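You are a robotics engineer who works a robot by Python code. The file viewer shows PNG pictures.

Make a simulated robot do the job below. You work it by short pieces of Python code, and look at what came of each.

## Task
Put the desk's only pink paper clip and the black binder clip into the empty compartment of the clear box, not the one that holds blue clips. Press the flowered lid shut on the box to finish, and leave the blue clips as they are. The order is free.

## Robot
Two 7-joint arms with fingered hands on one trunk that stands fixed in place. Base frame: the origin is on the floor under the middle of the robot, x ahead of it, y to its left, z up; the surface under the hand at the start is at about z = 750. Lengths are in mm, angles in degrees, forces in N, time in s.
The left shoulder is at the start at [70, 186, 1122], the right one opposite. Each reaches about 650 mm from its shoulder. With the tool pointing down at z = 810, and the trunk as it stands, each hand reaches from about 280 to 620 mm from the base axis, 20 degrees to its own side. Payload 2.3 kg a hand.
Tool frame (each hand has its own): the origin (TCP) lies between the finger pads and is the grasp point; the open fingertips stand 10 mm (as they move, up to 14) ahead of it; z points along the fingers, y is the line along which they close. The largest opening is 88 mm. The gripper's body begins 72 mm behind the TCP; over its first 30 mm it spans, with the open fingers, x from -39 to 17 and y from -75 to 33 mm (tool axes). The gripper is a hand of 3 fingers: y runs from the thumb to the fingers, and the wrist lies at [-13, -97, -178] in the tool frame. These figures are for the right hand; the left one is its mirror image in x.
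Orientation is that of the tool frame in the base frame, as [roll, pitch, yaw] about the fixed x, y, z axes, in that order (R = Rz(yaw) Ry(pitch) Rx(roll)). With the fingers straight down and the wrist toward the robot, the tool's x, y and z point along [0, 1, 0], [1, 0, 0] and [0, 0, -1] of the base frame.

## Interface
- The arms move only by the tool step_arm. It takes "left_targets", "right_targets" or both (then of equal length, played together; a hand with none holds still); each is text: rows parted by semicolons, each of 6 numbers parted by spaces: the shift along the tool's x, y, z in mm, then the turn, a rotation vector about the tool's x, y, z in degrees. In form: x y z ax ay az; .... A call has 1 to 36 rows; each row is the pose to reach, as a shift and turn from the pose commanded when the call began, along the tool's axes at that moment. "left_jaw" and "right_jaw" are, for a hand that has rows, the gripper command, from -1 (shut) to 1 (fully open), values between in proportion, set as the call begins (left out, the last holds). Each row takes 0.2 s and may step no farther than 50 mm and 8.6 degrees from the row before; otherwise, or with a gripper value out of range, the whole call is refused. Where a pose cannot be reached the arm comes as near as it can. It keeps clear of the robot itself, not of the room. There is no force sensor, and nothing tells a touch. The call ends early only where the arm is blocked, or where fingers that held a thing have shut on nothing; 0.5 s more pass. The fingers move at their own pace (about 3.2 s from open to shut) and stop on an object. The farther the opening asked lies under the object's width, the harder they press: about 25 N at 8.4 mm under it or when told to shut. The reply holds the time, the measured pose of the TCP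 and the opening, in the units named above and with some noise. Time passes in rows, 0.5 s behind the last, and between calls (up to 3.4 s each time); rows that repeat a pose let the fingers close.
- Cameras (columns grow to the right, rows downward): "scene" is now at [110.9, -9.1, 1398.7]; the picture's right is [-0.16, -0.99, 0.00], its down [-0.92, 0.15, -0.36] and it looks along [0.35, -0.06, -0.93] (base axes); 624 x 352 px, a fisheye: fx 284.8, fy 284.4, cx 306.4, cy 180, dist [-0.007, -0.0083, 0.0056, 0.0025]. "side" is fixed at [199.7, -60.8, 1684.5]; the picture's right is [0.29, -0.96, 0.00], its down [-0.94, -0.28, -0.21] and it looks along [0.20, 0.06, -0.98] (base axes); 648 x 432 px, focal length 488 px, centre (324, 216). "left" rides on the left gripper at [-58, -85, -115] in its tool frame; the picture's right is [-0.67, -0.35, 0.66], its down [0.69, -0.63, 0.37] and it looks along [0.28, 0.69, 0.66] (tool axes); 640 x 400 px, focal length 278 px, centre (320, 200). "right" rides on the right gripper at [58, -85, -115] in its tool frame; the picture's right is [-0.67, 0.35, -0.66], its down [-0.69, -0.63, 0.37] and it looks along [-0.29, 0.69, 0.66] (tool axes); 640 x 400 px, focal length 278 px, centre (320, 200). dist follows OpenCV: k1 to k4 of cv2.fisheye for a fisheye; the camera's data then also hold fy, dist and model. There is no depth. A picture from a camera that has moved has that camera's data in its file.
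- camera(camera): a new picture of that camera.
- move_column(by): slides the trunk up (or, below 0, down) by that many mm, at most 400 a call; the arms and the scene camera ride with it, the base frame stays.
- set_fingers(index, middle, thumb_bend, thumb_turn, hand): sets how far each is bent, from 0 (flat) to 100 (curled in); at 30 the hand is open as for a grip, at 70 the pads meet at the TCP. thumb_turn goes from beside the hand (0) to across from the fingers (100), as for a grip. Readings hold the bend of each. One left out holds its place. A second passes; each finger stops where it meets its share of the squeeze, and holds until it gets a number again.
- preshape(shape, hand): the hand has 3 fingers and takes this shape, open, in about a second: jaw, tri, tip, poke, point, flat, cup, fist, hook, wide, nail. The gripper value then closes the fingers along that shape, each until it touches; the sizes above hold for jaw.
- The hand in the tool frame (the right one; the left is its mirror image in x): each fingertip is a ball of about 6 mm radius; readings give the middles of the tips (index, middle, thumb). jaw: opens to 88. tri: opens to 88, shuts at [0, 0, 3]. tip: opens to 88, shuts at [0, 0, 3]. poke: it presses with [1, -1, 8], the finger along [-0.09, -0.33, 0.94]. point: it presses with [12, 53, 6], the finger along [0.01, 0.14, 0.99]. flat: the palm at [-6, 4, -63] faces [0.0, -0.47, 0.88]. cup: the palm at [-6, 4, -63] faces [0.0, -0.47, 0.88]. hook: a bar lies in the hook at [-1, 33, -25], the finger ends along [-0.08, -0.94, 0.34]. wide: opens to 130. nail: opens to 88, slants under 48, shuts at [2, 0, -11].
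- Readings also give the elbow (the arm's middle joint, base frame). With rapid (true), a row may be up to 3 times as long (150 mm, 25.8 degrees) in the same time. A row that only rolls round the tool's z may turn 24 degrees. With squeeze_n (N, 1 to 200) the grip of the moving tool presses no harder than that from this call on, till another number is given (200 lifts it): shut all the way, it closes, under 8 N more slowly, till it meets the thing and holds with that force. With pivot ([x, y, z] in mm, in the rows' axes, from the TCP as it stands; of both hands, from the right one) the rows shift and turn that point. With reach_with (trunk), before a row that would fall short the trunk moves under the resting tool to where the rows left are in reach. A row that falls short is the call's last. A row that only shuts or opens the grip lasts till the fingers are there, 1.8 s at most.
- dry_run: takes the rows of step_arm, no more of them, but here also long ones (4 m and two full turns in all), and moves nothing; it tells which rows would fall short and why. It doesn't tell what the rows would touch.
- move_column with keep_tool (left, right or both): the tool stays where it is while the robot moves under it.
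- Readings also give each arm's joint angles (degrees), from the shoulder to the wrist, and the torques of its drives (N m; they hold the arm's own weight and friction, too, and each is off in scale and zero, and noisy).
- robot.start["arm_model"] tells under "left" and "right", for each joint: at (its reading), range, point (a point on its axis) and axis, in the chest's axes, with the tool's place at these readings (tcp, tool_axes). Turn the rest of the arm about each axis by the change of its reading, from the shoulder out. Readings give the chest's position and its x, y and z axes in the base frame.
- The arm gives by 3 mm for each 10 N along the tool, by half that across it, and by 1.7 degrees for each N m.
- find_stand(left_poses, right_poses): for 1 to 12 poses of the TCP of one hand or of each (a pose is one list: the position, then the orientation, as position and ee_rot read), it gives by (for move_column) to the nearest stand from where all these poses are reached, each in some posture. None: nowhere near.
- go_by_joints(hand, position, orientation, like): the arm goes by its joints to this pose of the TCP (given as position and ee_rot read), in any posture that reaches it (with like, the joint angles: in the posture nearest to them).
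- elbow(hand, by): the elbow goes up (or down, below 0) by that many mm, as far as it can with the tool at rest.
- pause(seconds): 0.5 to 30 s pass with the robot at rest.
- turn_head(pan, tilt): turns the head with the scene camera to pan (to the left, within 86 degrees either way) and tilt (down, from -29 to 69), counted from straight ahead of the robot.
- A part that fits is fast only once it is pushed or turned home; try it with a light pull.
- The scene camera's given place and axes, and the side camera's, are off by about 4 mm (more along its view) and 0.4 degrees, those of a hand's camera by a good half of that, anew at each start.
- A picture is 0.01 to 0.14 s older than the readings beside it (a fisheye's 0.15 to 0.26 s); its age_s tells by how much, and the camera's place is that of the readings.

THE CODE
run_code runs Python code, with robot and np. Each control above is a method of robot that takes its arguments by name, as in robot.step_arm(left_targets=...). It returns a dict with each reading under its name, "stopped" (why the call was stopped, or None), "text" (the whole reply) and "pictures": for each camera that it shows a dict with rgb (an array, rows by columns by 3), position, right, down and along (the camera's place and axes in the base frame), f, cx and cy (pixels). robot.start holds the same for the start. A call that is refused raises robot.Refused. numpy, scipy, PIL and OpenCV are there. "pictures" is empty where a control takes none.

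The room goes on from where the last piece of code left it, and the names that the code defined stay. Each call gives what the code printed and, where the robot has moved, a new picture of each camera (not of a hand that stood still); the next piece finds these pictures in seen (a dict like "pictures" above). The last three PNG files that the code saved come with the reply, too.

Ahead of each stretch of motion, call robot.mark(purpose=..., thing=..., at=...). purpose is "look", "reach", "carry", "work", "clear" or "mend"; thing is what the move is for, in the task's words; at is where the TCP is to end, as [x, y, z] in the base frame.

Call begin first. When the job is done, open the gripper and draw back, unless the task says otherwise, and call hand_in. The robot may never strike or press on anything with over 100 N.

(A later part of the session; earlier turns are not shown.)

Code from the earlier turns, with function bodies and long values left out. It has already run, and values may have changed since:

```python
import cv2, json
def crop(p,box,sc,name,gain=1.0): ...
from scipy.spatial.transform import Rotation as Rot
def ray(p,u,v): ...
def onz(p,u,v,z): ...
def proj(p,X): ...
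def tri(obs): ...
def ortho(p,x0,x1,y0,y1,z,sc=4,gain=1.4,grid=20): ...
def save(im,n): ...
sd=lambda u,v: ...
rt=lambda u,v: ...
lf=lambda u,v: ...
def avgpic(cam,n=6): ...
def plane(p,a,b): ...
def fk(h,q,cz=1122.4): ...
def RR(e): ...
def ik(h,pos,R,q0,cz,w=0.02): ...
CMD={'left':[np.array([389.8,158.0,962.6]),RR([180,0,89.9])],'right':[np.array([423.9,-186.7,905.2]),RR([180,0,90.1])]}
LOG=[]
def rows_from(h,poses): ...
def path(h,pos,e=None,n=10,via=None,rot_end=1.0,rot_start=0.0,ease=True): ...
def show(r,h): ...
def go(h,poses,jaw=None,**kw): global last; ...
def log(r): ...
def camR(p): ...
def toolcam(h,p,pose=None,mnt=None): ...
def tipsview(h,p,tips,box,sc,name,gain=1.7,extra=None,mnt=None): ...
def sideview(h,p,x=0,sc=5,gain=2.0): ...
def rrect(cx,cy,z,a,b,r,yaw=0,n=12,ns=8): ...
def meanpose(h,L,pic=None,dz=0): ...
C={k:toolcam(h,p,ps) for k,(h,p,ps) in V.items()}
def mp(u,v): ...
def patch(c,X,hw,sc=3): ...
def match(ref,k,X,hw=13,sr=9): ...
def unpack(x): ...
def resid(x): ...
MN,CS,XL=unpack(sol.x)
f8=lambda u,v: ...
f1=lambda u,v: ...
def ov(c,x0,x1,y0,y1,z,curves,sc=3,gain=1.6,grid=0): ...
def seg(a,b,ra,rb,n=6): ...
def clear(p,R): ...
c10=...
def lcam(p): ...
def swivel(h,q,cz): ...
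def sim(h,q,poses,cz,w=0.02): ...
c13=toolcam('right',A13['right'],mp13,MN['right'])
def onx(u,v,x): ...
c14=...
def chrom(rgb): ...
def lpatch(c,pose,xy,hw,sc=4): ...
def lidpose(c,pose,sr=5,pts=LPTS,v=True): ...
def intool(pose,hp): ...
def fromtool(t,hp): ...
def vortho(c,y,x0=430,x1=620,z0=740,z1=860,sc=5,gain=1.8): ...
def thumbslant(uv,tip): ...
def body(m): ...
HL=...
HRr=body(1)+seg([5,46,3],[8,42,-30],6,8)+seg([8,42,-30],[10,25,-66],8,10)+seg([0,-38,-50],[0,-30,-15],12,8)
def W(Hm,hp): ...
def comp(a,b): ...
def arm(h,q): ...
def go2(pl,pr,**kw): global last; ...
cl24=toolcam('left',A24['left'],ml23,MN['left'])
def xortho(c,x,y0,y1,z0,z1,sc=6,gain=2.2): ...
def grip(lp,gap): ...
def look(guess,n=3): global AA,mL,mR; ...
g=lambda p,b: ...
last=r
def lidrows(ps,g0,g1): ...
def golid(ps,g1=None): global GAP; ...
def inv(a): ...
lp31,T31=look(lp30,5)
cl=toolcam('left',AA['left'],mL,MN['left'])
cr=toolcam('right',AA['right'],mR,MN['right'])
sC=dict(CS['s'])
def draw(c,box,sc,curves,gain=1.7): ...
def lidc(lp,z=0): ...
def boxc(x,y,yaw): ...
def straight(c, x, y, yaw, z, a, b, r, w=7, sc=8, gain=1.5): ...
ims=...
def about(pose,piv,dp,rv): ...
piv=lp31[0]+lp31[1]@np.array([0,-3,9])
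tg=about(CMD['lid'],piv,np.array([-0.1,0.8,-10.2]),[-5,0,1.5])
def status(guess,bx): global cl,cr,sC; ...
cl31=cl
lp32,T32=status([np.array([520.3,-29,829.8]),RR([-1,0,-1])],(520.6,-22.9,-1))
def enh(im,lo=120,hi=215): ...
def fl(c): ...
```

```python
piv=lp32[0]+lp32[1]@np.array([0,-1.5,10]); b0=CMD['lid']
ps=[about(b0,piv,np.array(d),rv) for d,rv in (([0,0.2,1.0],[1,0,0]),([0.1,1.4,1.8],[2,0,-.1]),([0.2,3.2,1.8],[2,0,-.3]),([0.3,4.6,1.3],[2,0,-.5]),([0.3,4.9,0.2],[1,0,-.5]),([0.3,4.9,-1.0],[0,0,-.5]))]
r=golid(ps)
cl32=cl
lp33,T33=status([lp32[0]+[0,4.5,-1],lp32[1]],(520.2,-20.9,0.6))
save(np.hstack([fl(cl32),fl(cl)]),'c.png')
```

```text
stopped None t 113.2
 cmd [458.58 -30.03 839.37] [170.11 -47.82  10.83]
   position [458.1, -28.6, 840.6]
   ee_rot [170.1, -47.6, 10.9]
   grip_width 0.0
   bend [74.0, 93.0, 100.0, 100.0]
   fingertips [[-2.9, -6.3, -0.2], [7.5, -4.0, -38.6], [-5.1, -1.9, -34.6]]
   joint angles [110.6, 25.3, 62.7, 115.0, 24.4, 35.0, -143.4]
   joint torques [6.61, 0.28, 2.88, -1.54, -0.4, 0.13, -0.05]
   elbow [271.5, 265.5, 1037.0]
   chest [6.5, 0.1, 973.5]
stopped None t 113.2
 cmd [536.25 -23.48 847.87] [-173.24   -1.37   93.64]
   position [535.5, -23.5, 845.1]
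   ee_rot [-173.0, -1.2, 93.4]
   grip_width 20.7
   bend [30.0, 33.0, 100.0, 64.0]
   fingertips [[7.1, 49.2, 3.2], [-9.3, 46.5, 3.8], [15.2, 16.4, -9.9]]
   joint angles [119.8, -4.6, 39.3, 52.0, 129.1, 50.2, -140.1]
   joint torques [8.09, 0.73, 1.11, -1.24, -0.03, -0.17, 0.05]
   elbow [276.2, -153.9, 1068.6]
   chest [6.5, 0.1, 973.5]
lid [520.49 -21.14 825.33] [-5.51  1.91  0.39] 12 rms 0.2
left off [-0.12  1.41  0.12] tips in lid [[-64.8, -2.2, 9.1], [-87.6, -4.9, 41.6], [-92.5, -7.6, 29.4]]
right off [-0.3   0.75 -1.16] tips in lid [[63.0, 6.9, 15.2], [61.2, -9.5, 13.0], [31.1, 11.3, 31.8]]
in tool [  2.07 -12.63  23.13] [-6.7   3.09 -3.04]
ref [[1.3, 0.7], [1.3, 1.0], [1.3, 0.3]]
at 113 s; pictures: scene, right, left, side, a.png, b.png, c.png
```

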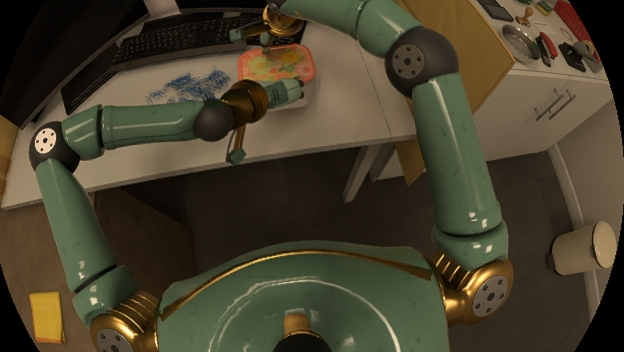

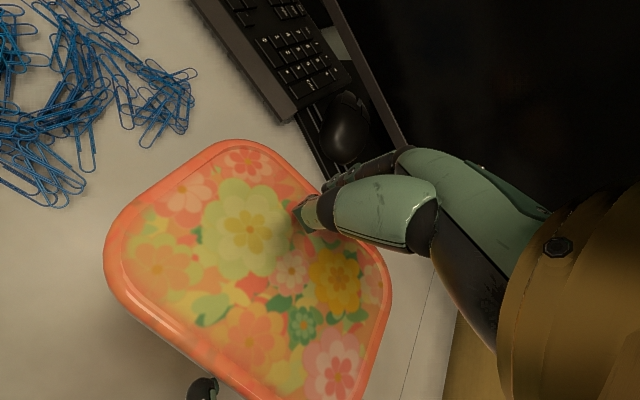

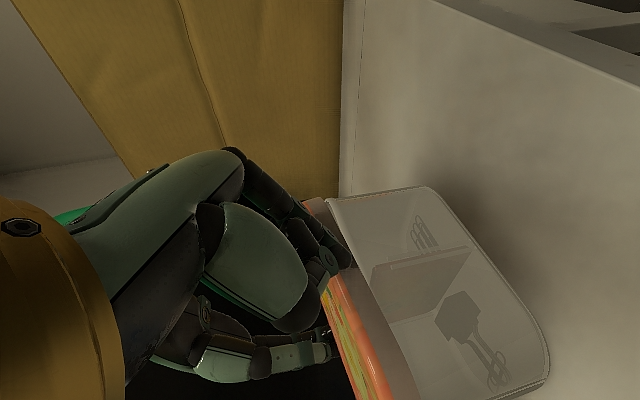

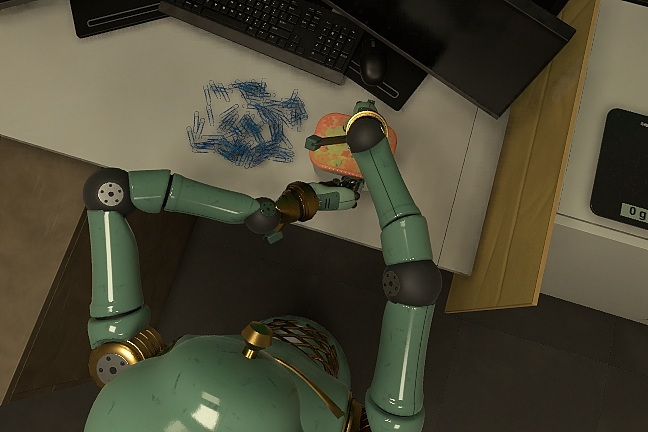

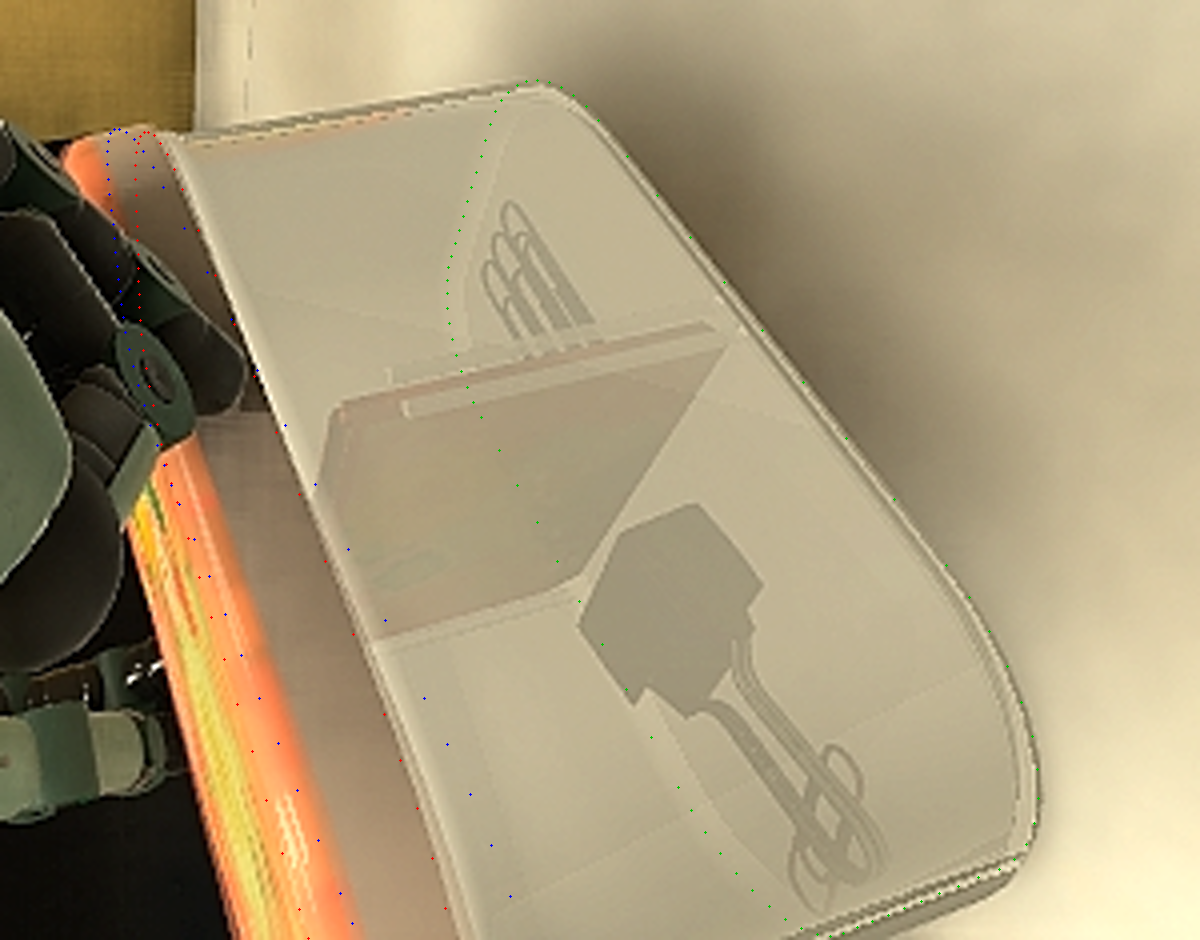

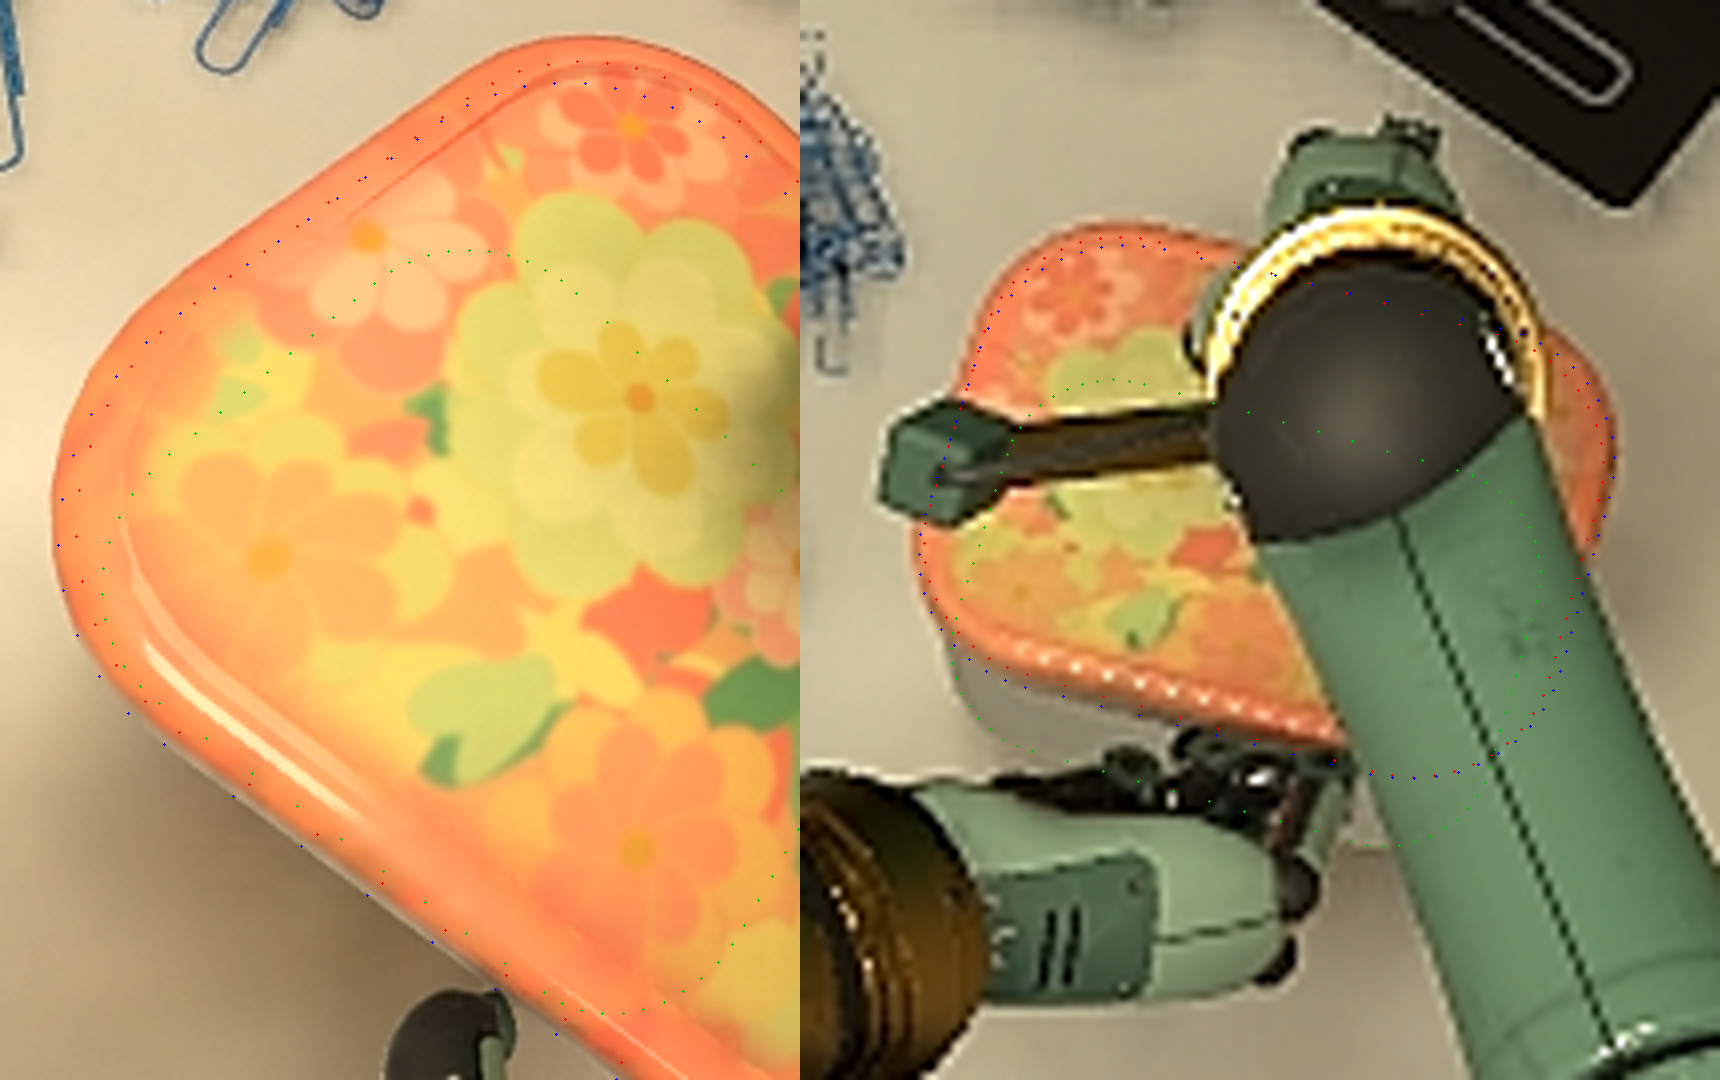

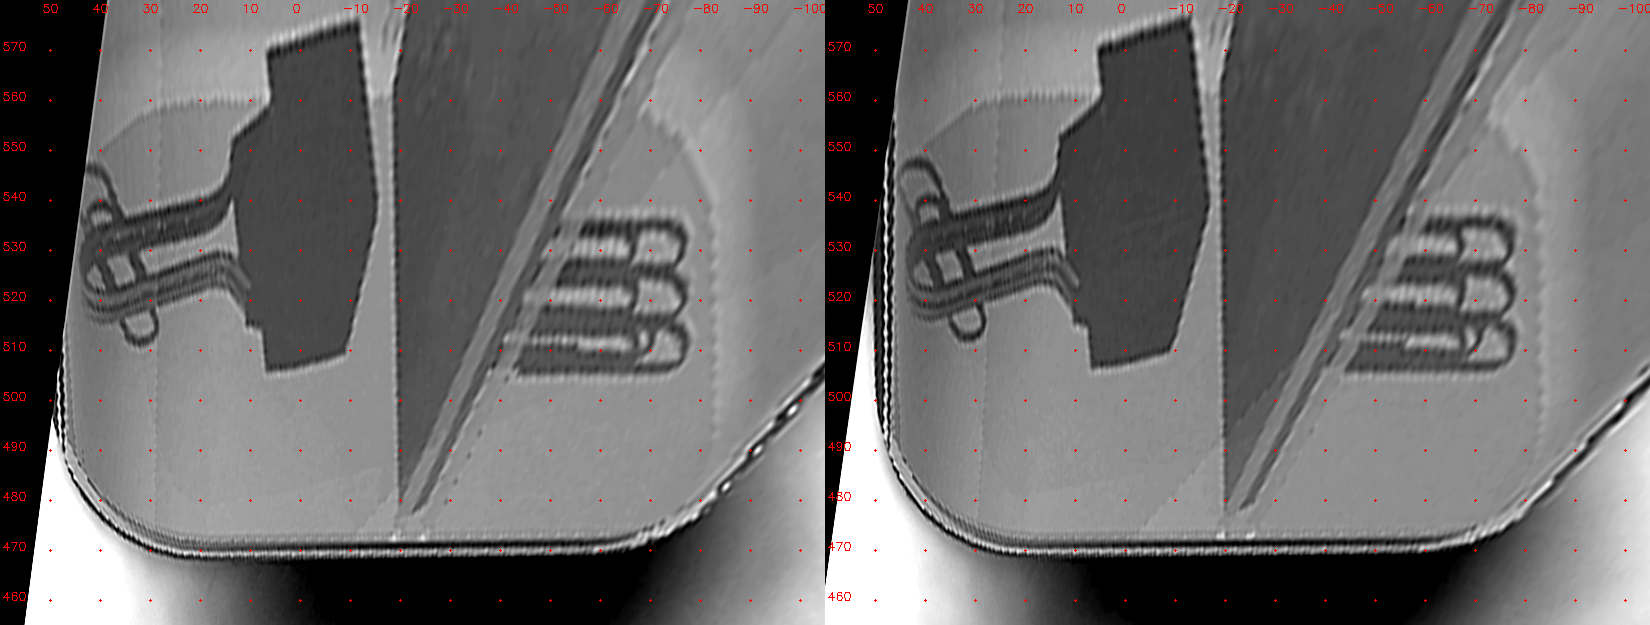

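```python
b0=CMD['lid']
r=golid([[b0[0]+np.array(d),b0[1]] for d in ([-0.1,-0.5,-1],[-0.2,-0.9,-2.4],[-0.2,-1,-4.2],[-0.2,-0.9,-6],[-0.2,-0.8,-7.5])])
cl33=cl
lp34,T34=status([lp33[0]+[0,0,-6],RR([-1,0.5,0.4])],(520.4,-20.8,0.5))
save(np.hstack([fl(cl33),fl(cl)]),'c.png')
```

```text
stopped None t 114.7
 cmd [458.38 -30.83 831.87] [170.11 -47.82  10.83]
   position [457.3, -29.3, 831.5]
   ee_rot [170.1, -47.6, 10.8]
   grip_width 0.0
   bend [74.0, 93.0, 100.0, 100.0]
   fingertips [[-3.5, -6.0, -0.9], [7.5, -4.0, -38.6], [-5.1, -1.9, -34.6]]
   joint angles [109.0, 25.2, 62.8, 115.0, 22.5, 35.7, -142.8]
   joint torques [6.8, 0.09, 2.99, -1.3, -0.35, 0.2, -0.03]
   elbow [278.0, 266.1, 1030.8]
   chest [5.3, 0.5, 971.5]
stopped None t 114.7
 cmd [536.05 -24.28 840.37] [-173.24   -1.37   93.64]
   position [535.9, -24.8, 839.5]
   ee_rot [-173.1, -1.2, 93.4]
   grip_width 19.4
   bend [33.0, 34.0, 100.0, 64.0]
   fingertips [[6.2, 46.3, 2.9], [-8.7, 45.0, 3.8], [15.2, 16.4, -9.9]]
   joint angles [120.1, -5.6, 36.0, 52.6, 132.3, 48.0, -140.7]
   joint torques [6.82, 0.16, 0.96, -1.35, -0.01, -0.15, 0.05]
   elbow [276.0, -151.6, 1068.4]
   chest [5.3, 0.5, 971.5]
lid [518.68 -20.84 819.06] [-0.79  1.01 -0.13] 11 rms 0.05
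left off [-0.42  1.28 -0.44] tips in lid [[-64.2, -3.4, 8.5], [-85.6, -3.3, 41.5], [-90.6, -7.0, 29.7]]
right off [-0.09  0.59 -0.27] tips in lid [[62.2, 6.2, 14.0], [61.7, -8.7, 12.7], [33.3, 12.9, 30.0]]
in tool [  3.45 -14.44  23.  ] [-2.02  2.14 -3.59]
ref [[1.0, 1.0], [1.0, 1.3], [1.0, 0.7]]
at 115 s; pictures: scene, right, left, side, a.png, b.png, c.png
```

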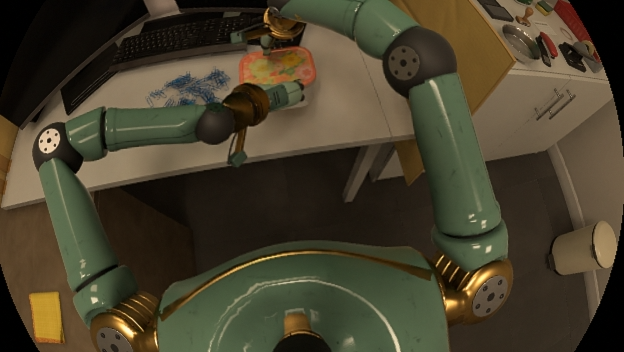

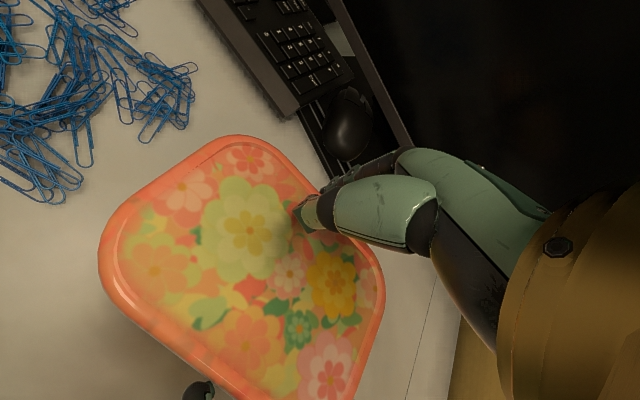

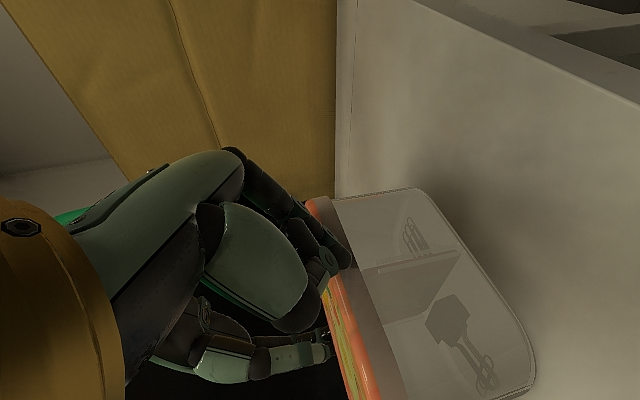

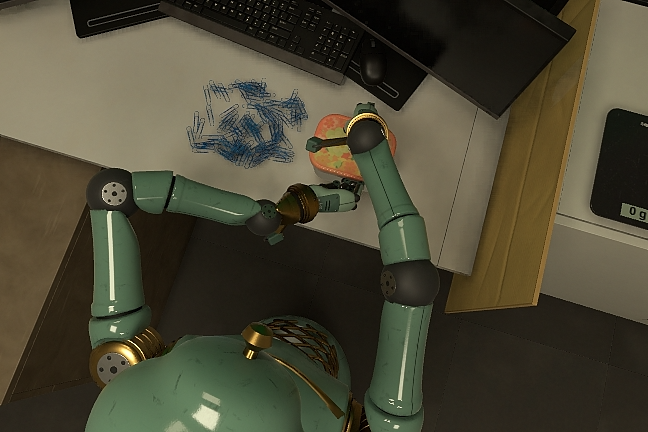

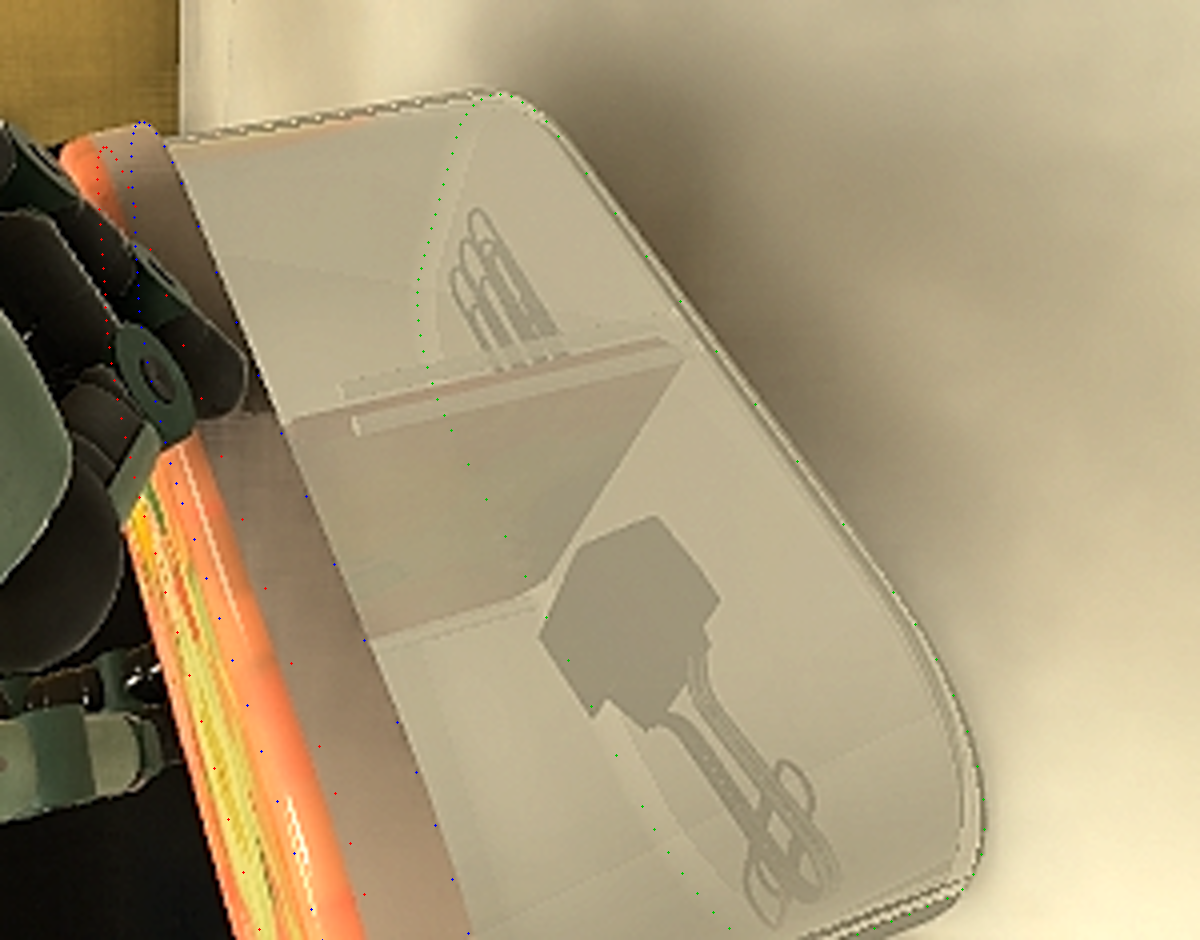

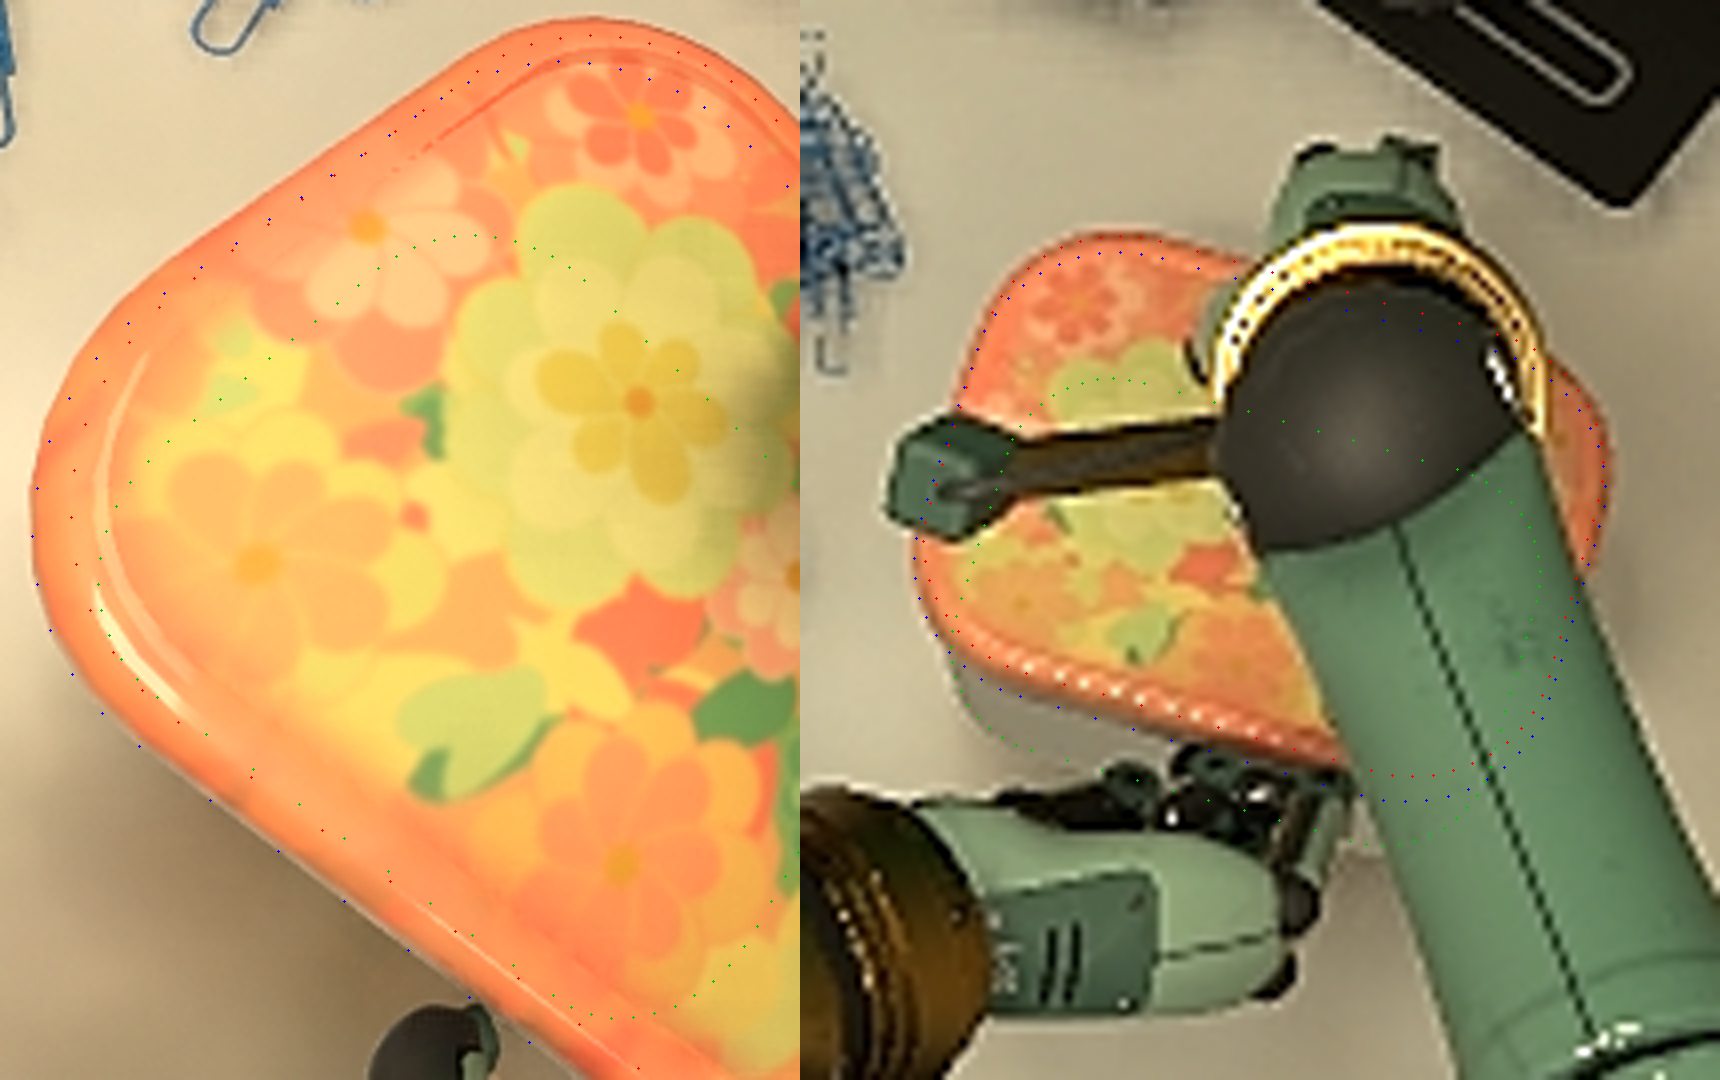

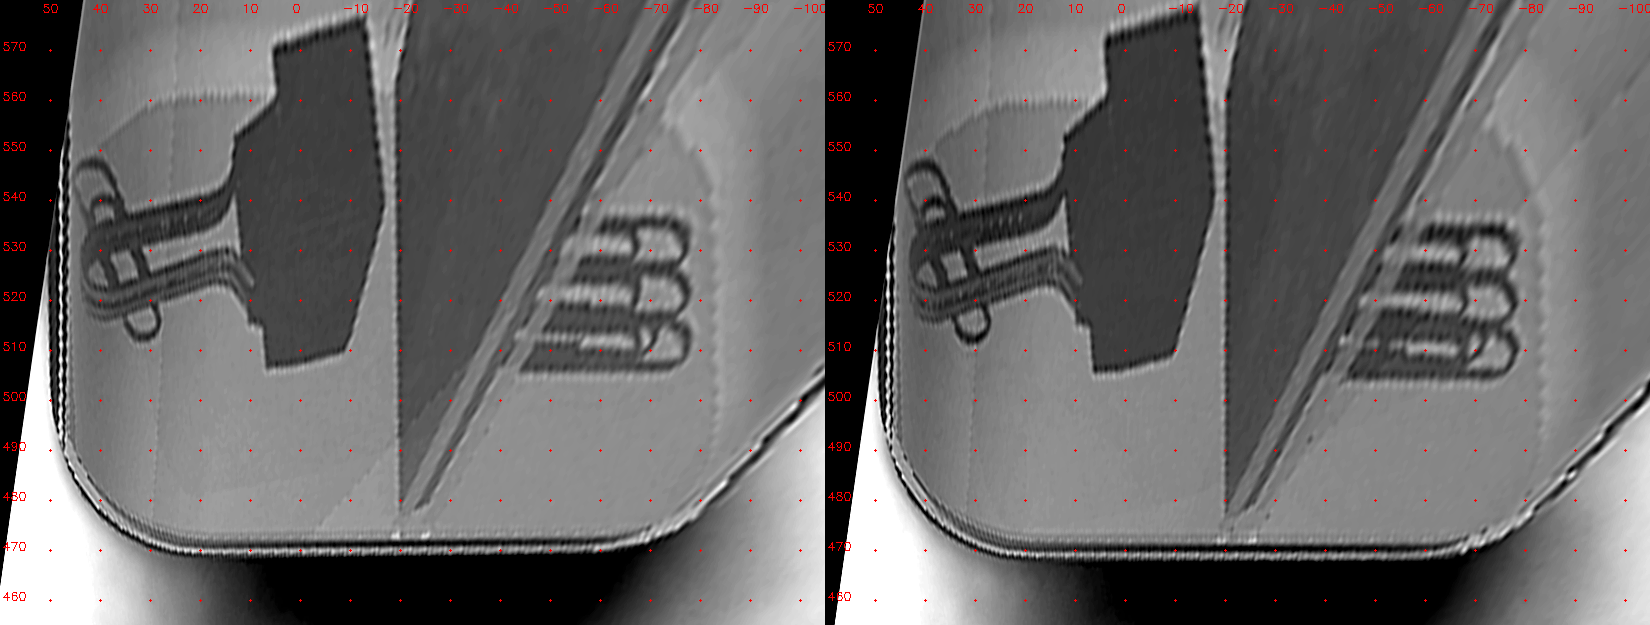

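```python
box2=[np.array([518.9,-20.9,818.5]),np.eye(3)]
Rp=Rot.from_rotvec([0,10,0],degrees=True).as_matrix()@RR([180,0,90])
tipm=np.array([-1.8,45,3.6]); top=box2[0]+[0,0,16+6]
tcpP=top-Rp@tipm-np.array([-0.4,0.4,-0.3])
robot.mark(purpose='reach',thing='flowered lid',at=tcpP.round().tolist())
pL,pR=CMD['left'][0],CMD['right'][0]
pl=path('left',pL+[-78,6,0],n=9,via=[pL+[-25,0,0]]); pr=path('right',tcpP+[0,0,5],Rp,n=9,via=[pR+[22,0,3],pR+[5,0,40],tcpP+[5,0,14]])
for a_,b_ in zip(pl,pr):
    a,ra=W(HL,a_);b,rb=W(HRr,b_); print((b_[0]+b_[1]@tipm-box2[0]).round(1),(a_[0]-pL).round(1),round((np.linalg.norm(a[:,None]-b[None],axis=2)-ra[:,None]-rb[None]).min()))
d=robot.dry_run(left_targets=rows_from('left',pl),right_targets=rows_from('right',pr))['text'];print(d)
if d.startswith('every'):
    r=go2(pl,pr)
    AA={c:avgpic(c,5)[0] for c in ('left','right')}; AP0=AA; mL0=meanpose('left',LOG[-1],AA['left'])
    save(xortho(toolcam('left',AA['left'],mL0,MN['left']),462,-100,60,790,860,8,1.8),'b.png')
    mR=meanpose('right',LOG[-1],AA['right']); lp35=lidpose(toolcam('right',AA['right'],mR,MN['right']),box2)
```

```text
[65.7 -2.3 14.1] [-3.  0.  0.] 48
[69.4 -2.6 18.1] [-8.4  0.1  0. ] 59
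[67.8 -2.7 25.1] [-16.3   0.5   0. ] 69
[58.3 -2.4 32.3] [-26.3   1.1   0. ] 72
[42.3 -1.8 36.6] [-38.   2.   0.] 70
[24.4 -1.1 36.4] [-50.4   3.1   0. ] 66
[10.2 -0.5 33.2] [-62.2   4.3   0. ] 63
[ 2.6 -0.3 29.6] [-72.    5.3   0. ] 64
[ 0.4 -0.4 27.3] [-78.   6.   0.] 67
every row is in reach
left fingertips at the last pose, as now bent (base frame): [[376.0, -18.0, 829.0], [355.0, -18.0, 863.0], [349.0, -21.0, 851.0]]
right fingertips at the last pose, as now bent (base frame): [[520.0, -14.0, 845.0], [519.0, -28.0, 844.0], [493.0, -5.0, 863.0]]
stopped None t 117.6
 cmd [380.38 -24.83 831.87] [170.11 -47.82  10.83]
   position [378.9, -23.4, 831.1]
   ee_rot [170.1, -47.6, 10.8]
   grip_width 0.0
   bend [71.0, 93.0, 100.0, 100.0]
   fingertips [[-2.5, -1.0, 1.4], [7.5, -4.0, -38.6], [-5.1, -2.9, -34.8]]
   joint angles [108.5, 27.4, 65.0, 136.8, 18.0, 55.2, -136.4]
   joint torques [5.61, 0.12, 2.54, -0.5, -0.39, 0.06, 0.0]
   elbow [274.6, 273.7, 1030.1]
   chest [6.4, 0.7, 972.9]
stopped None t 117.6
 cmd [475.61 -19.5  857.16] [-170.    0.   90.]
   position [475.5, -19.6, 855.4]
   ee_rot [-170.0, -0.1, 90.1]
   grip_width 19.4
   bend [32.0, 34.0, 100.0, 64.0]
   fingertips [[5.3, 46.1, 2.3], [-8.9, 45.7, 2.6], [15.2, 16.4, -9.9]]
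   joint angles [134.3, -4.0, 36.3, 75.6, 131.0, 46.5, -125.9]
   joint torques [6.28, 1.18, 0.99, -2.0, -0.17, -0.16, -0.01]
   elbow [246.4, -155.0, 1120.1]
   chest [6.4, 0.7, 972.9]
lid [518.24 -20.8  818.24] [-0.17  0.07 -0.03] 11 rms 0.06
at 118 s; pictures: scene, right, left, side, b.png
```

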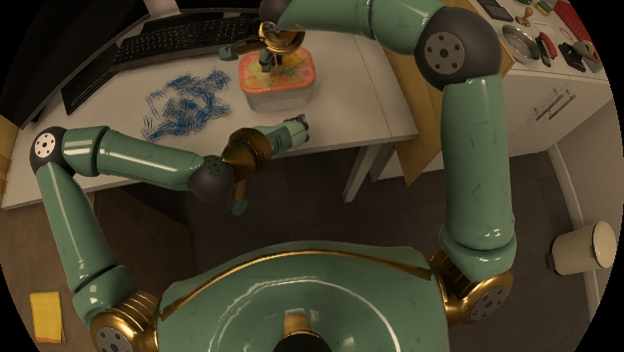

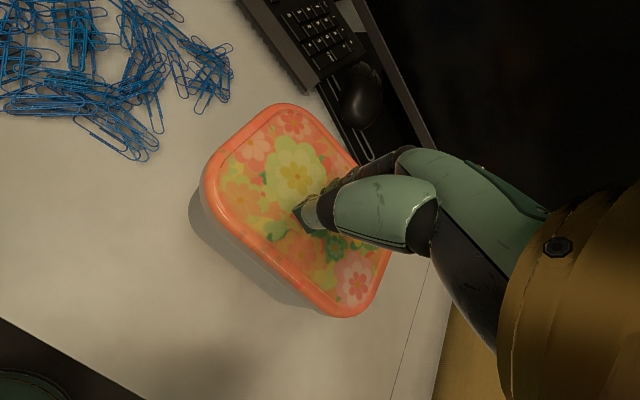

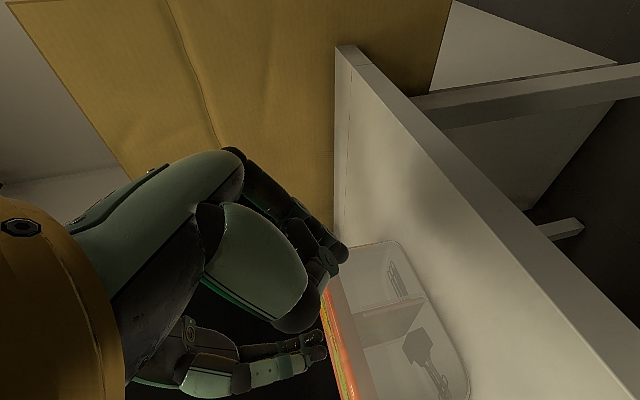

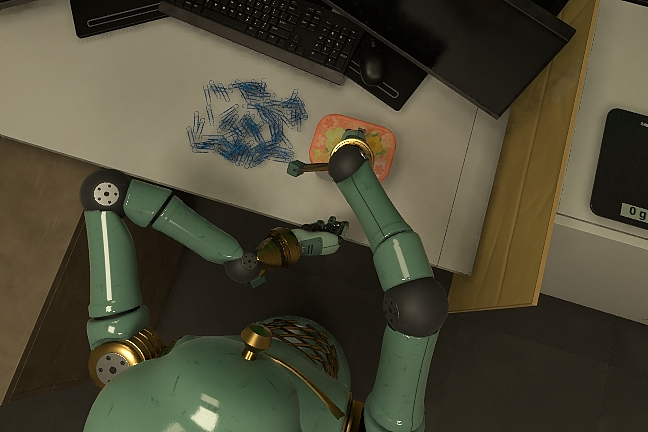

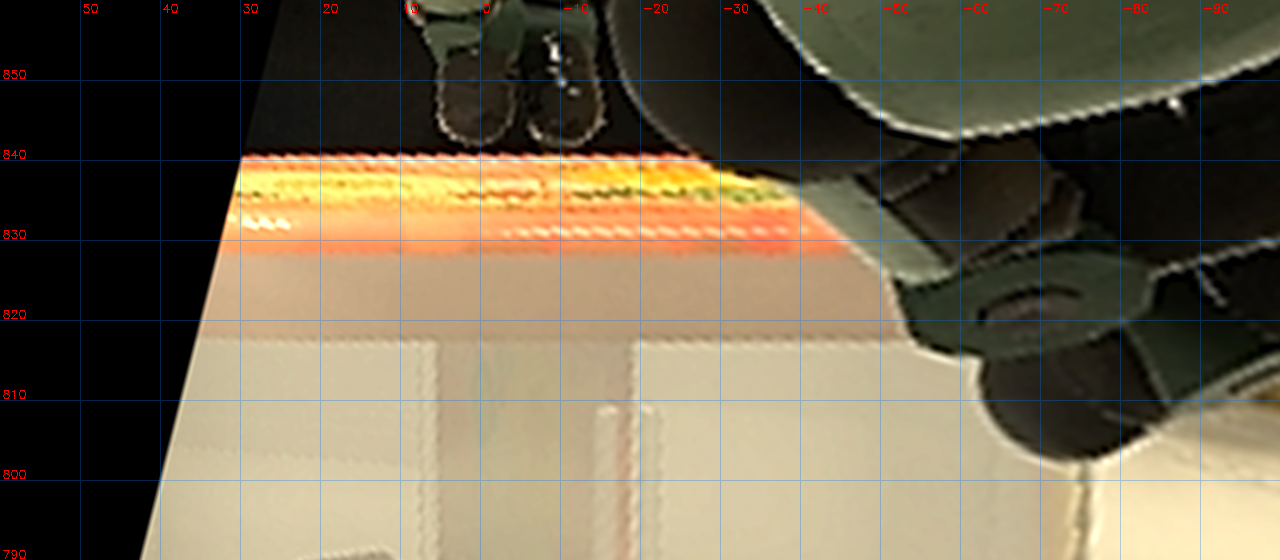

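```python
robot.mark(purpose='work',thing='flowered lid',at=[475,-19.5,841])
t0=np.array(last['right_joint torques'])
r=go('right',path('right',[474.6,-19.4,840.5],n=7))
AA={c:avgpic(c,5)[0] for c in ('left','right')}; AP1=AA; mL1=meanpose('left',LOG[-1],AA['left'])
print('dtorque',np.array(r['right_joint torques'])-t0,'F~',(t0[0]-r['right_joint torques'][0])/0.448)
save(np.hstack([xortho(toolcam('left',a['left'],m,MN['left']),462,-60,40,740,870,7,1.8) for a,m in ((AP0,mL0),(AP1,mL1))]),'b.png')
```

```text
stopped None t 119.5
 cmd [474.6 -19.4 840.5] [-170.    0.   90.]
   position [475.8, -19.3, 846.4]
   ee_rot [-171.8, -0.1, 90.1]
   grip_width 20.9
   bend [31.0, 35.0, 100.0, 64.0]
   fingertips [[6.0, 47.9, 2.8], [-8.5, 45.2, 2.8], [15.2, 16.4, -9.9]]
   joint angles [133.5, -5.0, 34.8, 76.9, 128.9, 43.0, -123.2]
   joint torques [-1.21, -0.86, -0.18, 2.62, 0.87, 0.76, -0.01]
   elbow [247.9, -150.8, 1115.4]
   chest [0.1, -0.9, 973.0]
dtorque [-7.49 -2.04 -1.17  4.62  1.04  0.92  0.  ] F~ 16.71875
at 119 s; pictures: scene, right, side, b.png
```

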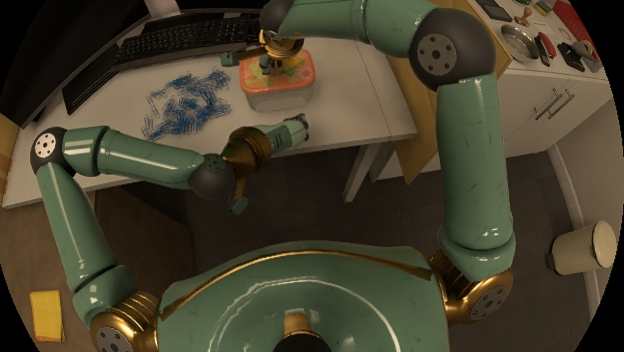

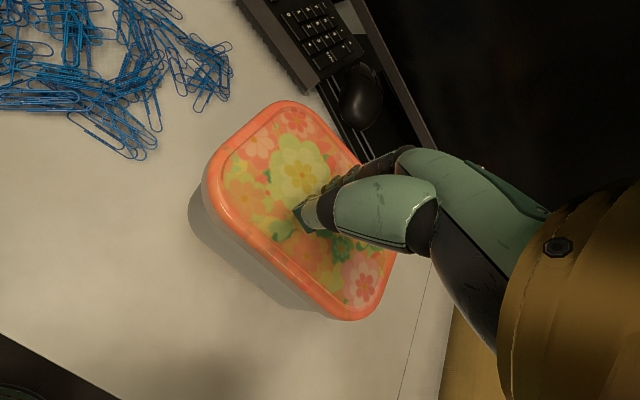

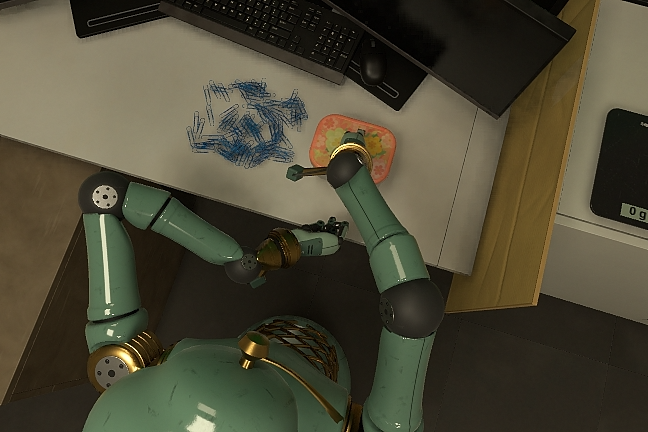

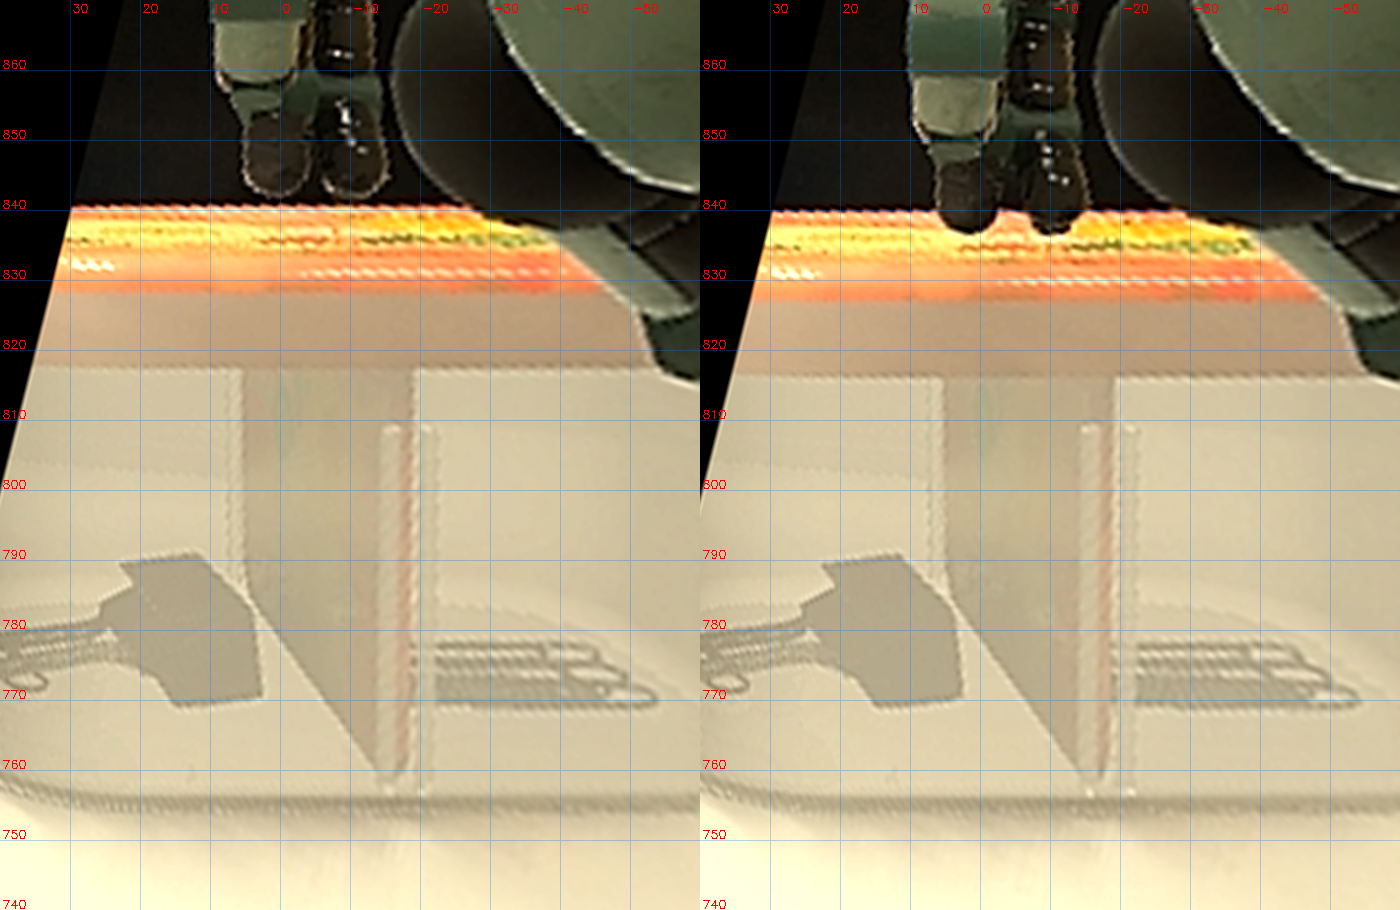

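```python
r=go('right',path('right',[474.6,-19.4,832.5],n=4))
AA={c:avgpic(c,5)[0] for c in ('left','right')}; AP2=AA; mL2=meanpose('left',LOG[-1],AA['left'])
print('dtorque',np.array(r['right_joint torques'])-t0,'F~',(t0[0]-r['right_joint torques'][0])/0.448)
def edges(a,m,dz=0):
    c=toolcam('left',a['left'],m,MN['left']); out=[]
    for x,y0,y1,z0,z1,ch in ((462,8,25,810,824,2),(462,-40,-25,810,824,2),(462,8,25,822,832,2),(462,-40,-25,822,832,2),(467,-18.5,-15.5,804,813,1)):
        zs=np.arange(z0,z1,0.05)+dz;ys=np.linspace(y0,y1,40);ZZ,YY=np.meshgrid(zs,ys,indexing='ij')
        uv=proj(c,np.stack([np.full(ZZ.size,x),YY.ravel(),ZZ.ravel()],1))
        from scipy.ndimage import map_coordinates,gaussian_filter1d
        v=map_coordinates(c['rgb'][...,ch].astype(float),[uv[:,1],uv[:,0]],order=1).reshape(ZZ.shape).mean(1)
        out.append(zs[np.abs(gaussian_filter1d(v,8,order=1)).argmax()])
    return np.array(out)
for a,m in ((AP0,mL0),(AP1,mL1),(AP2,mL2)): print(edges(a,m))
save(np.hstack([xortho(toolcam('left',a['left'],m,MN['left']),462,-50,30,740,870,6,1.8) for a,m in ((AP0,mL0),(AP1,mL1),(AP2,mL2))]),'b.png')
```

```text
stopped None t 120.9
 cmd [474.6 -19.4 832.5] [-170.    0.   90.]
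   position [476.8, -18.0, 844.9]
   ee_rot [-172.8, -0.1, 89.5]
   grip_width 21.9
   bend [30.0, 36.0, 100.0, 64.0]
   fingertips [[4.8, 49.1, 2.2], [-9.9, 43.6, 0.2], [15.2, 16.4, -9.9]]
   joint angles [134.0, -6.7, 32.3, 77.4, 130.6, 40.5, -122.8]
   joint torques [-5.85, -1.9, -1.1, 6.13, 1.37, 1.81, -0.08]
   elbow [243.9, -146.6, 1117.3]
   chest [-2.6, 0.8, 973.0]
dtorque [-12.13  -3.08  -2.09   8.13   1.54   1.97  -0.07] F~ 27.075892857142854
[817.4  817.35 828.3  830.6  808.25]
[816.1  816.15 827.05 829.45 808.25]
[816.   816.   826.85 829.2  808.  ]
at 121 s; pictures: scene, side, b.png
```

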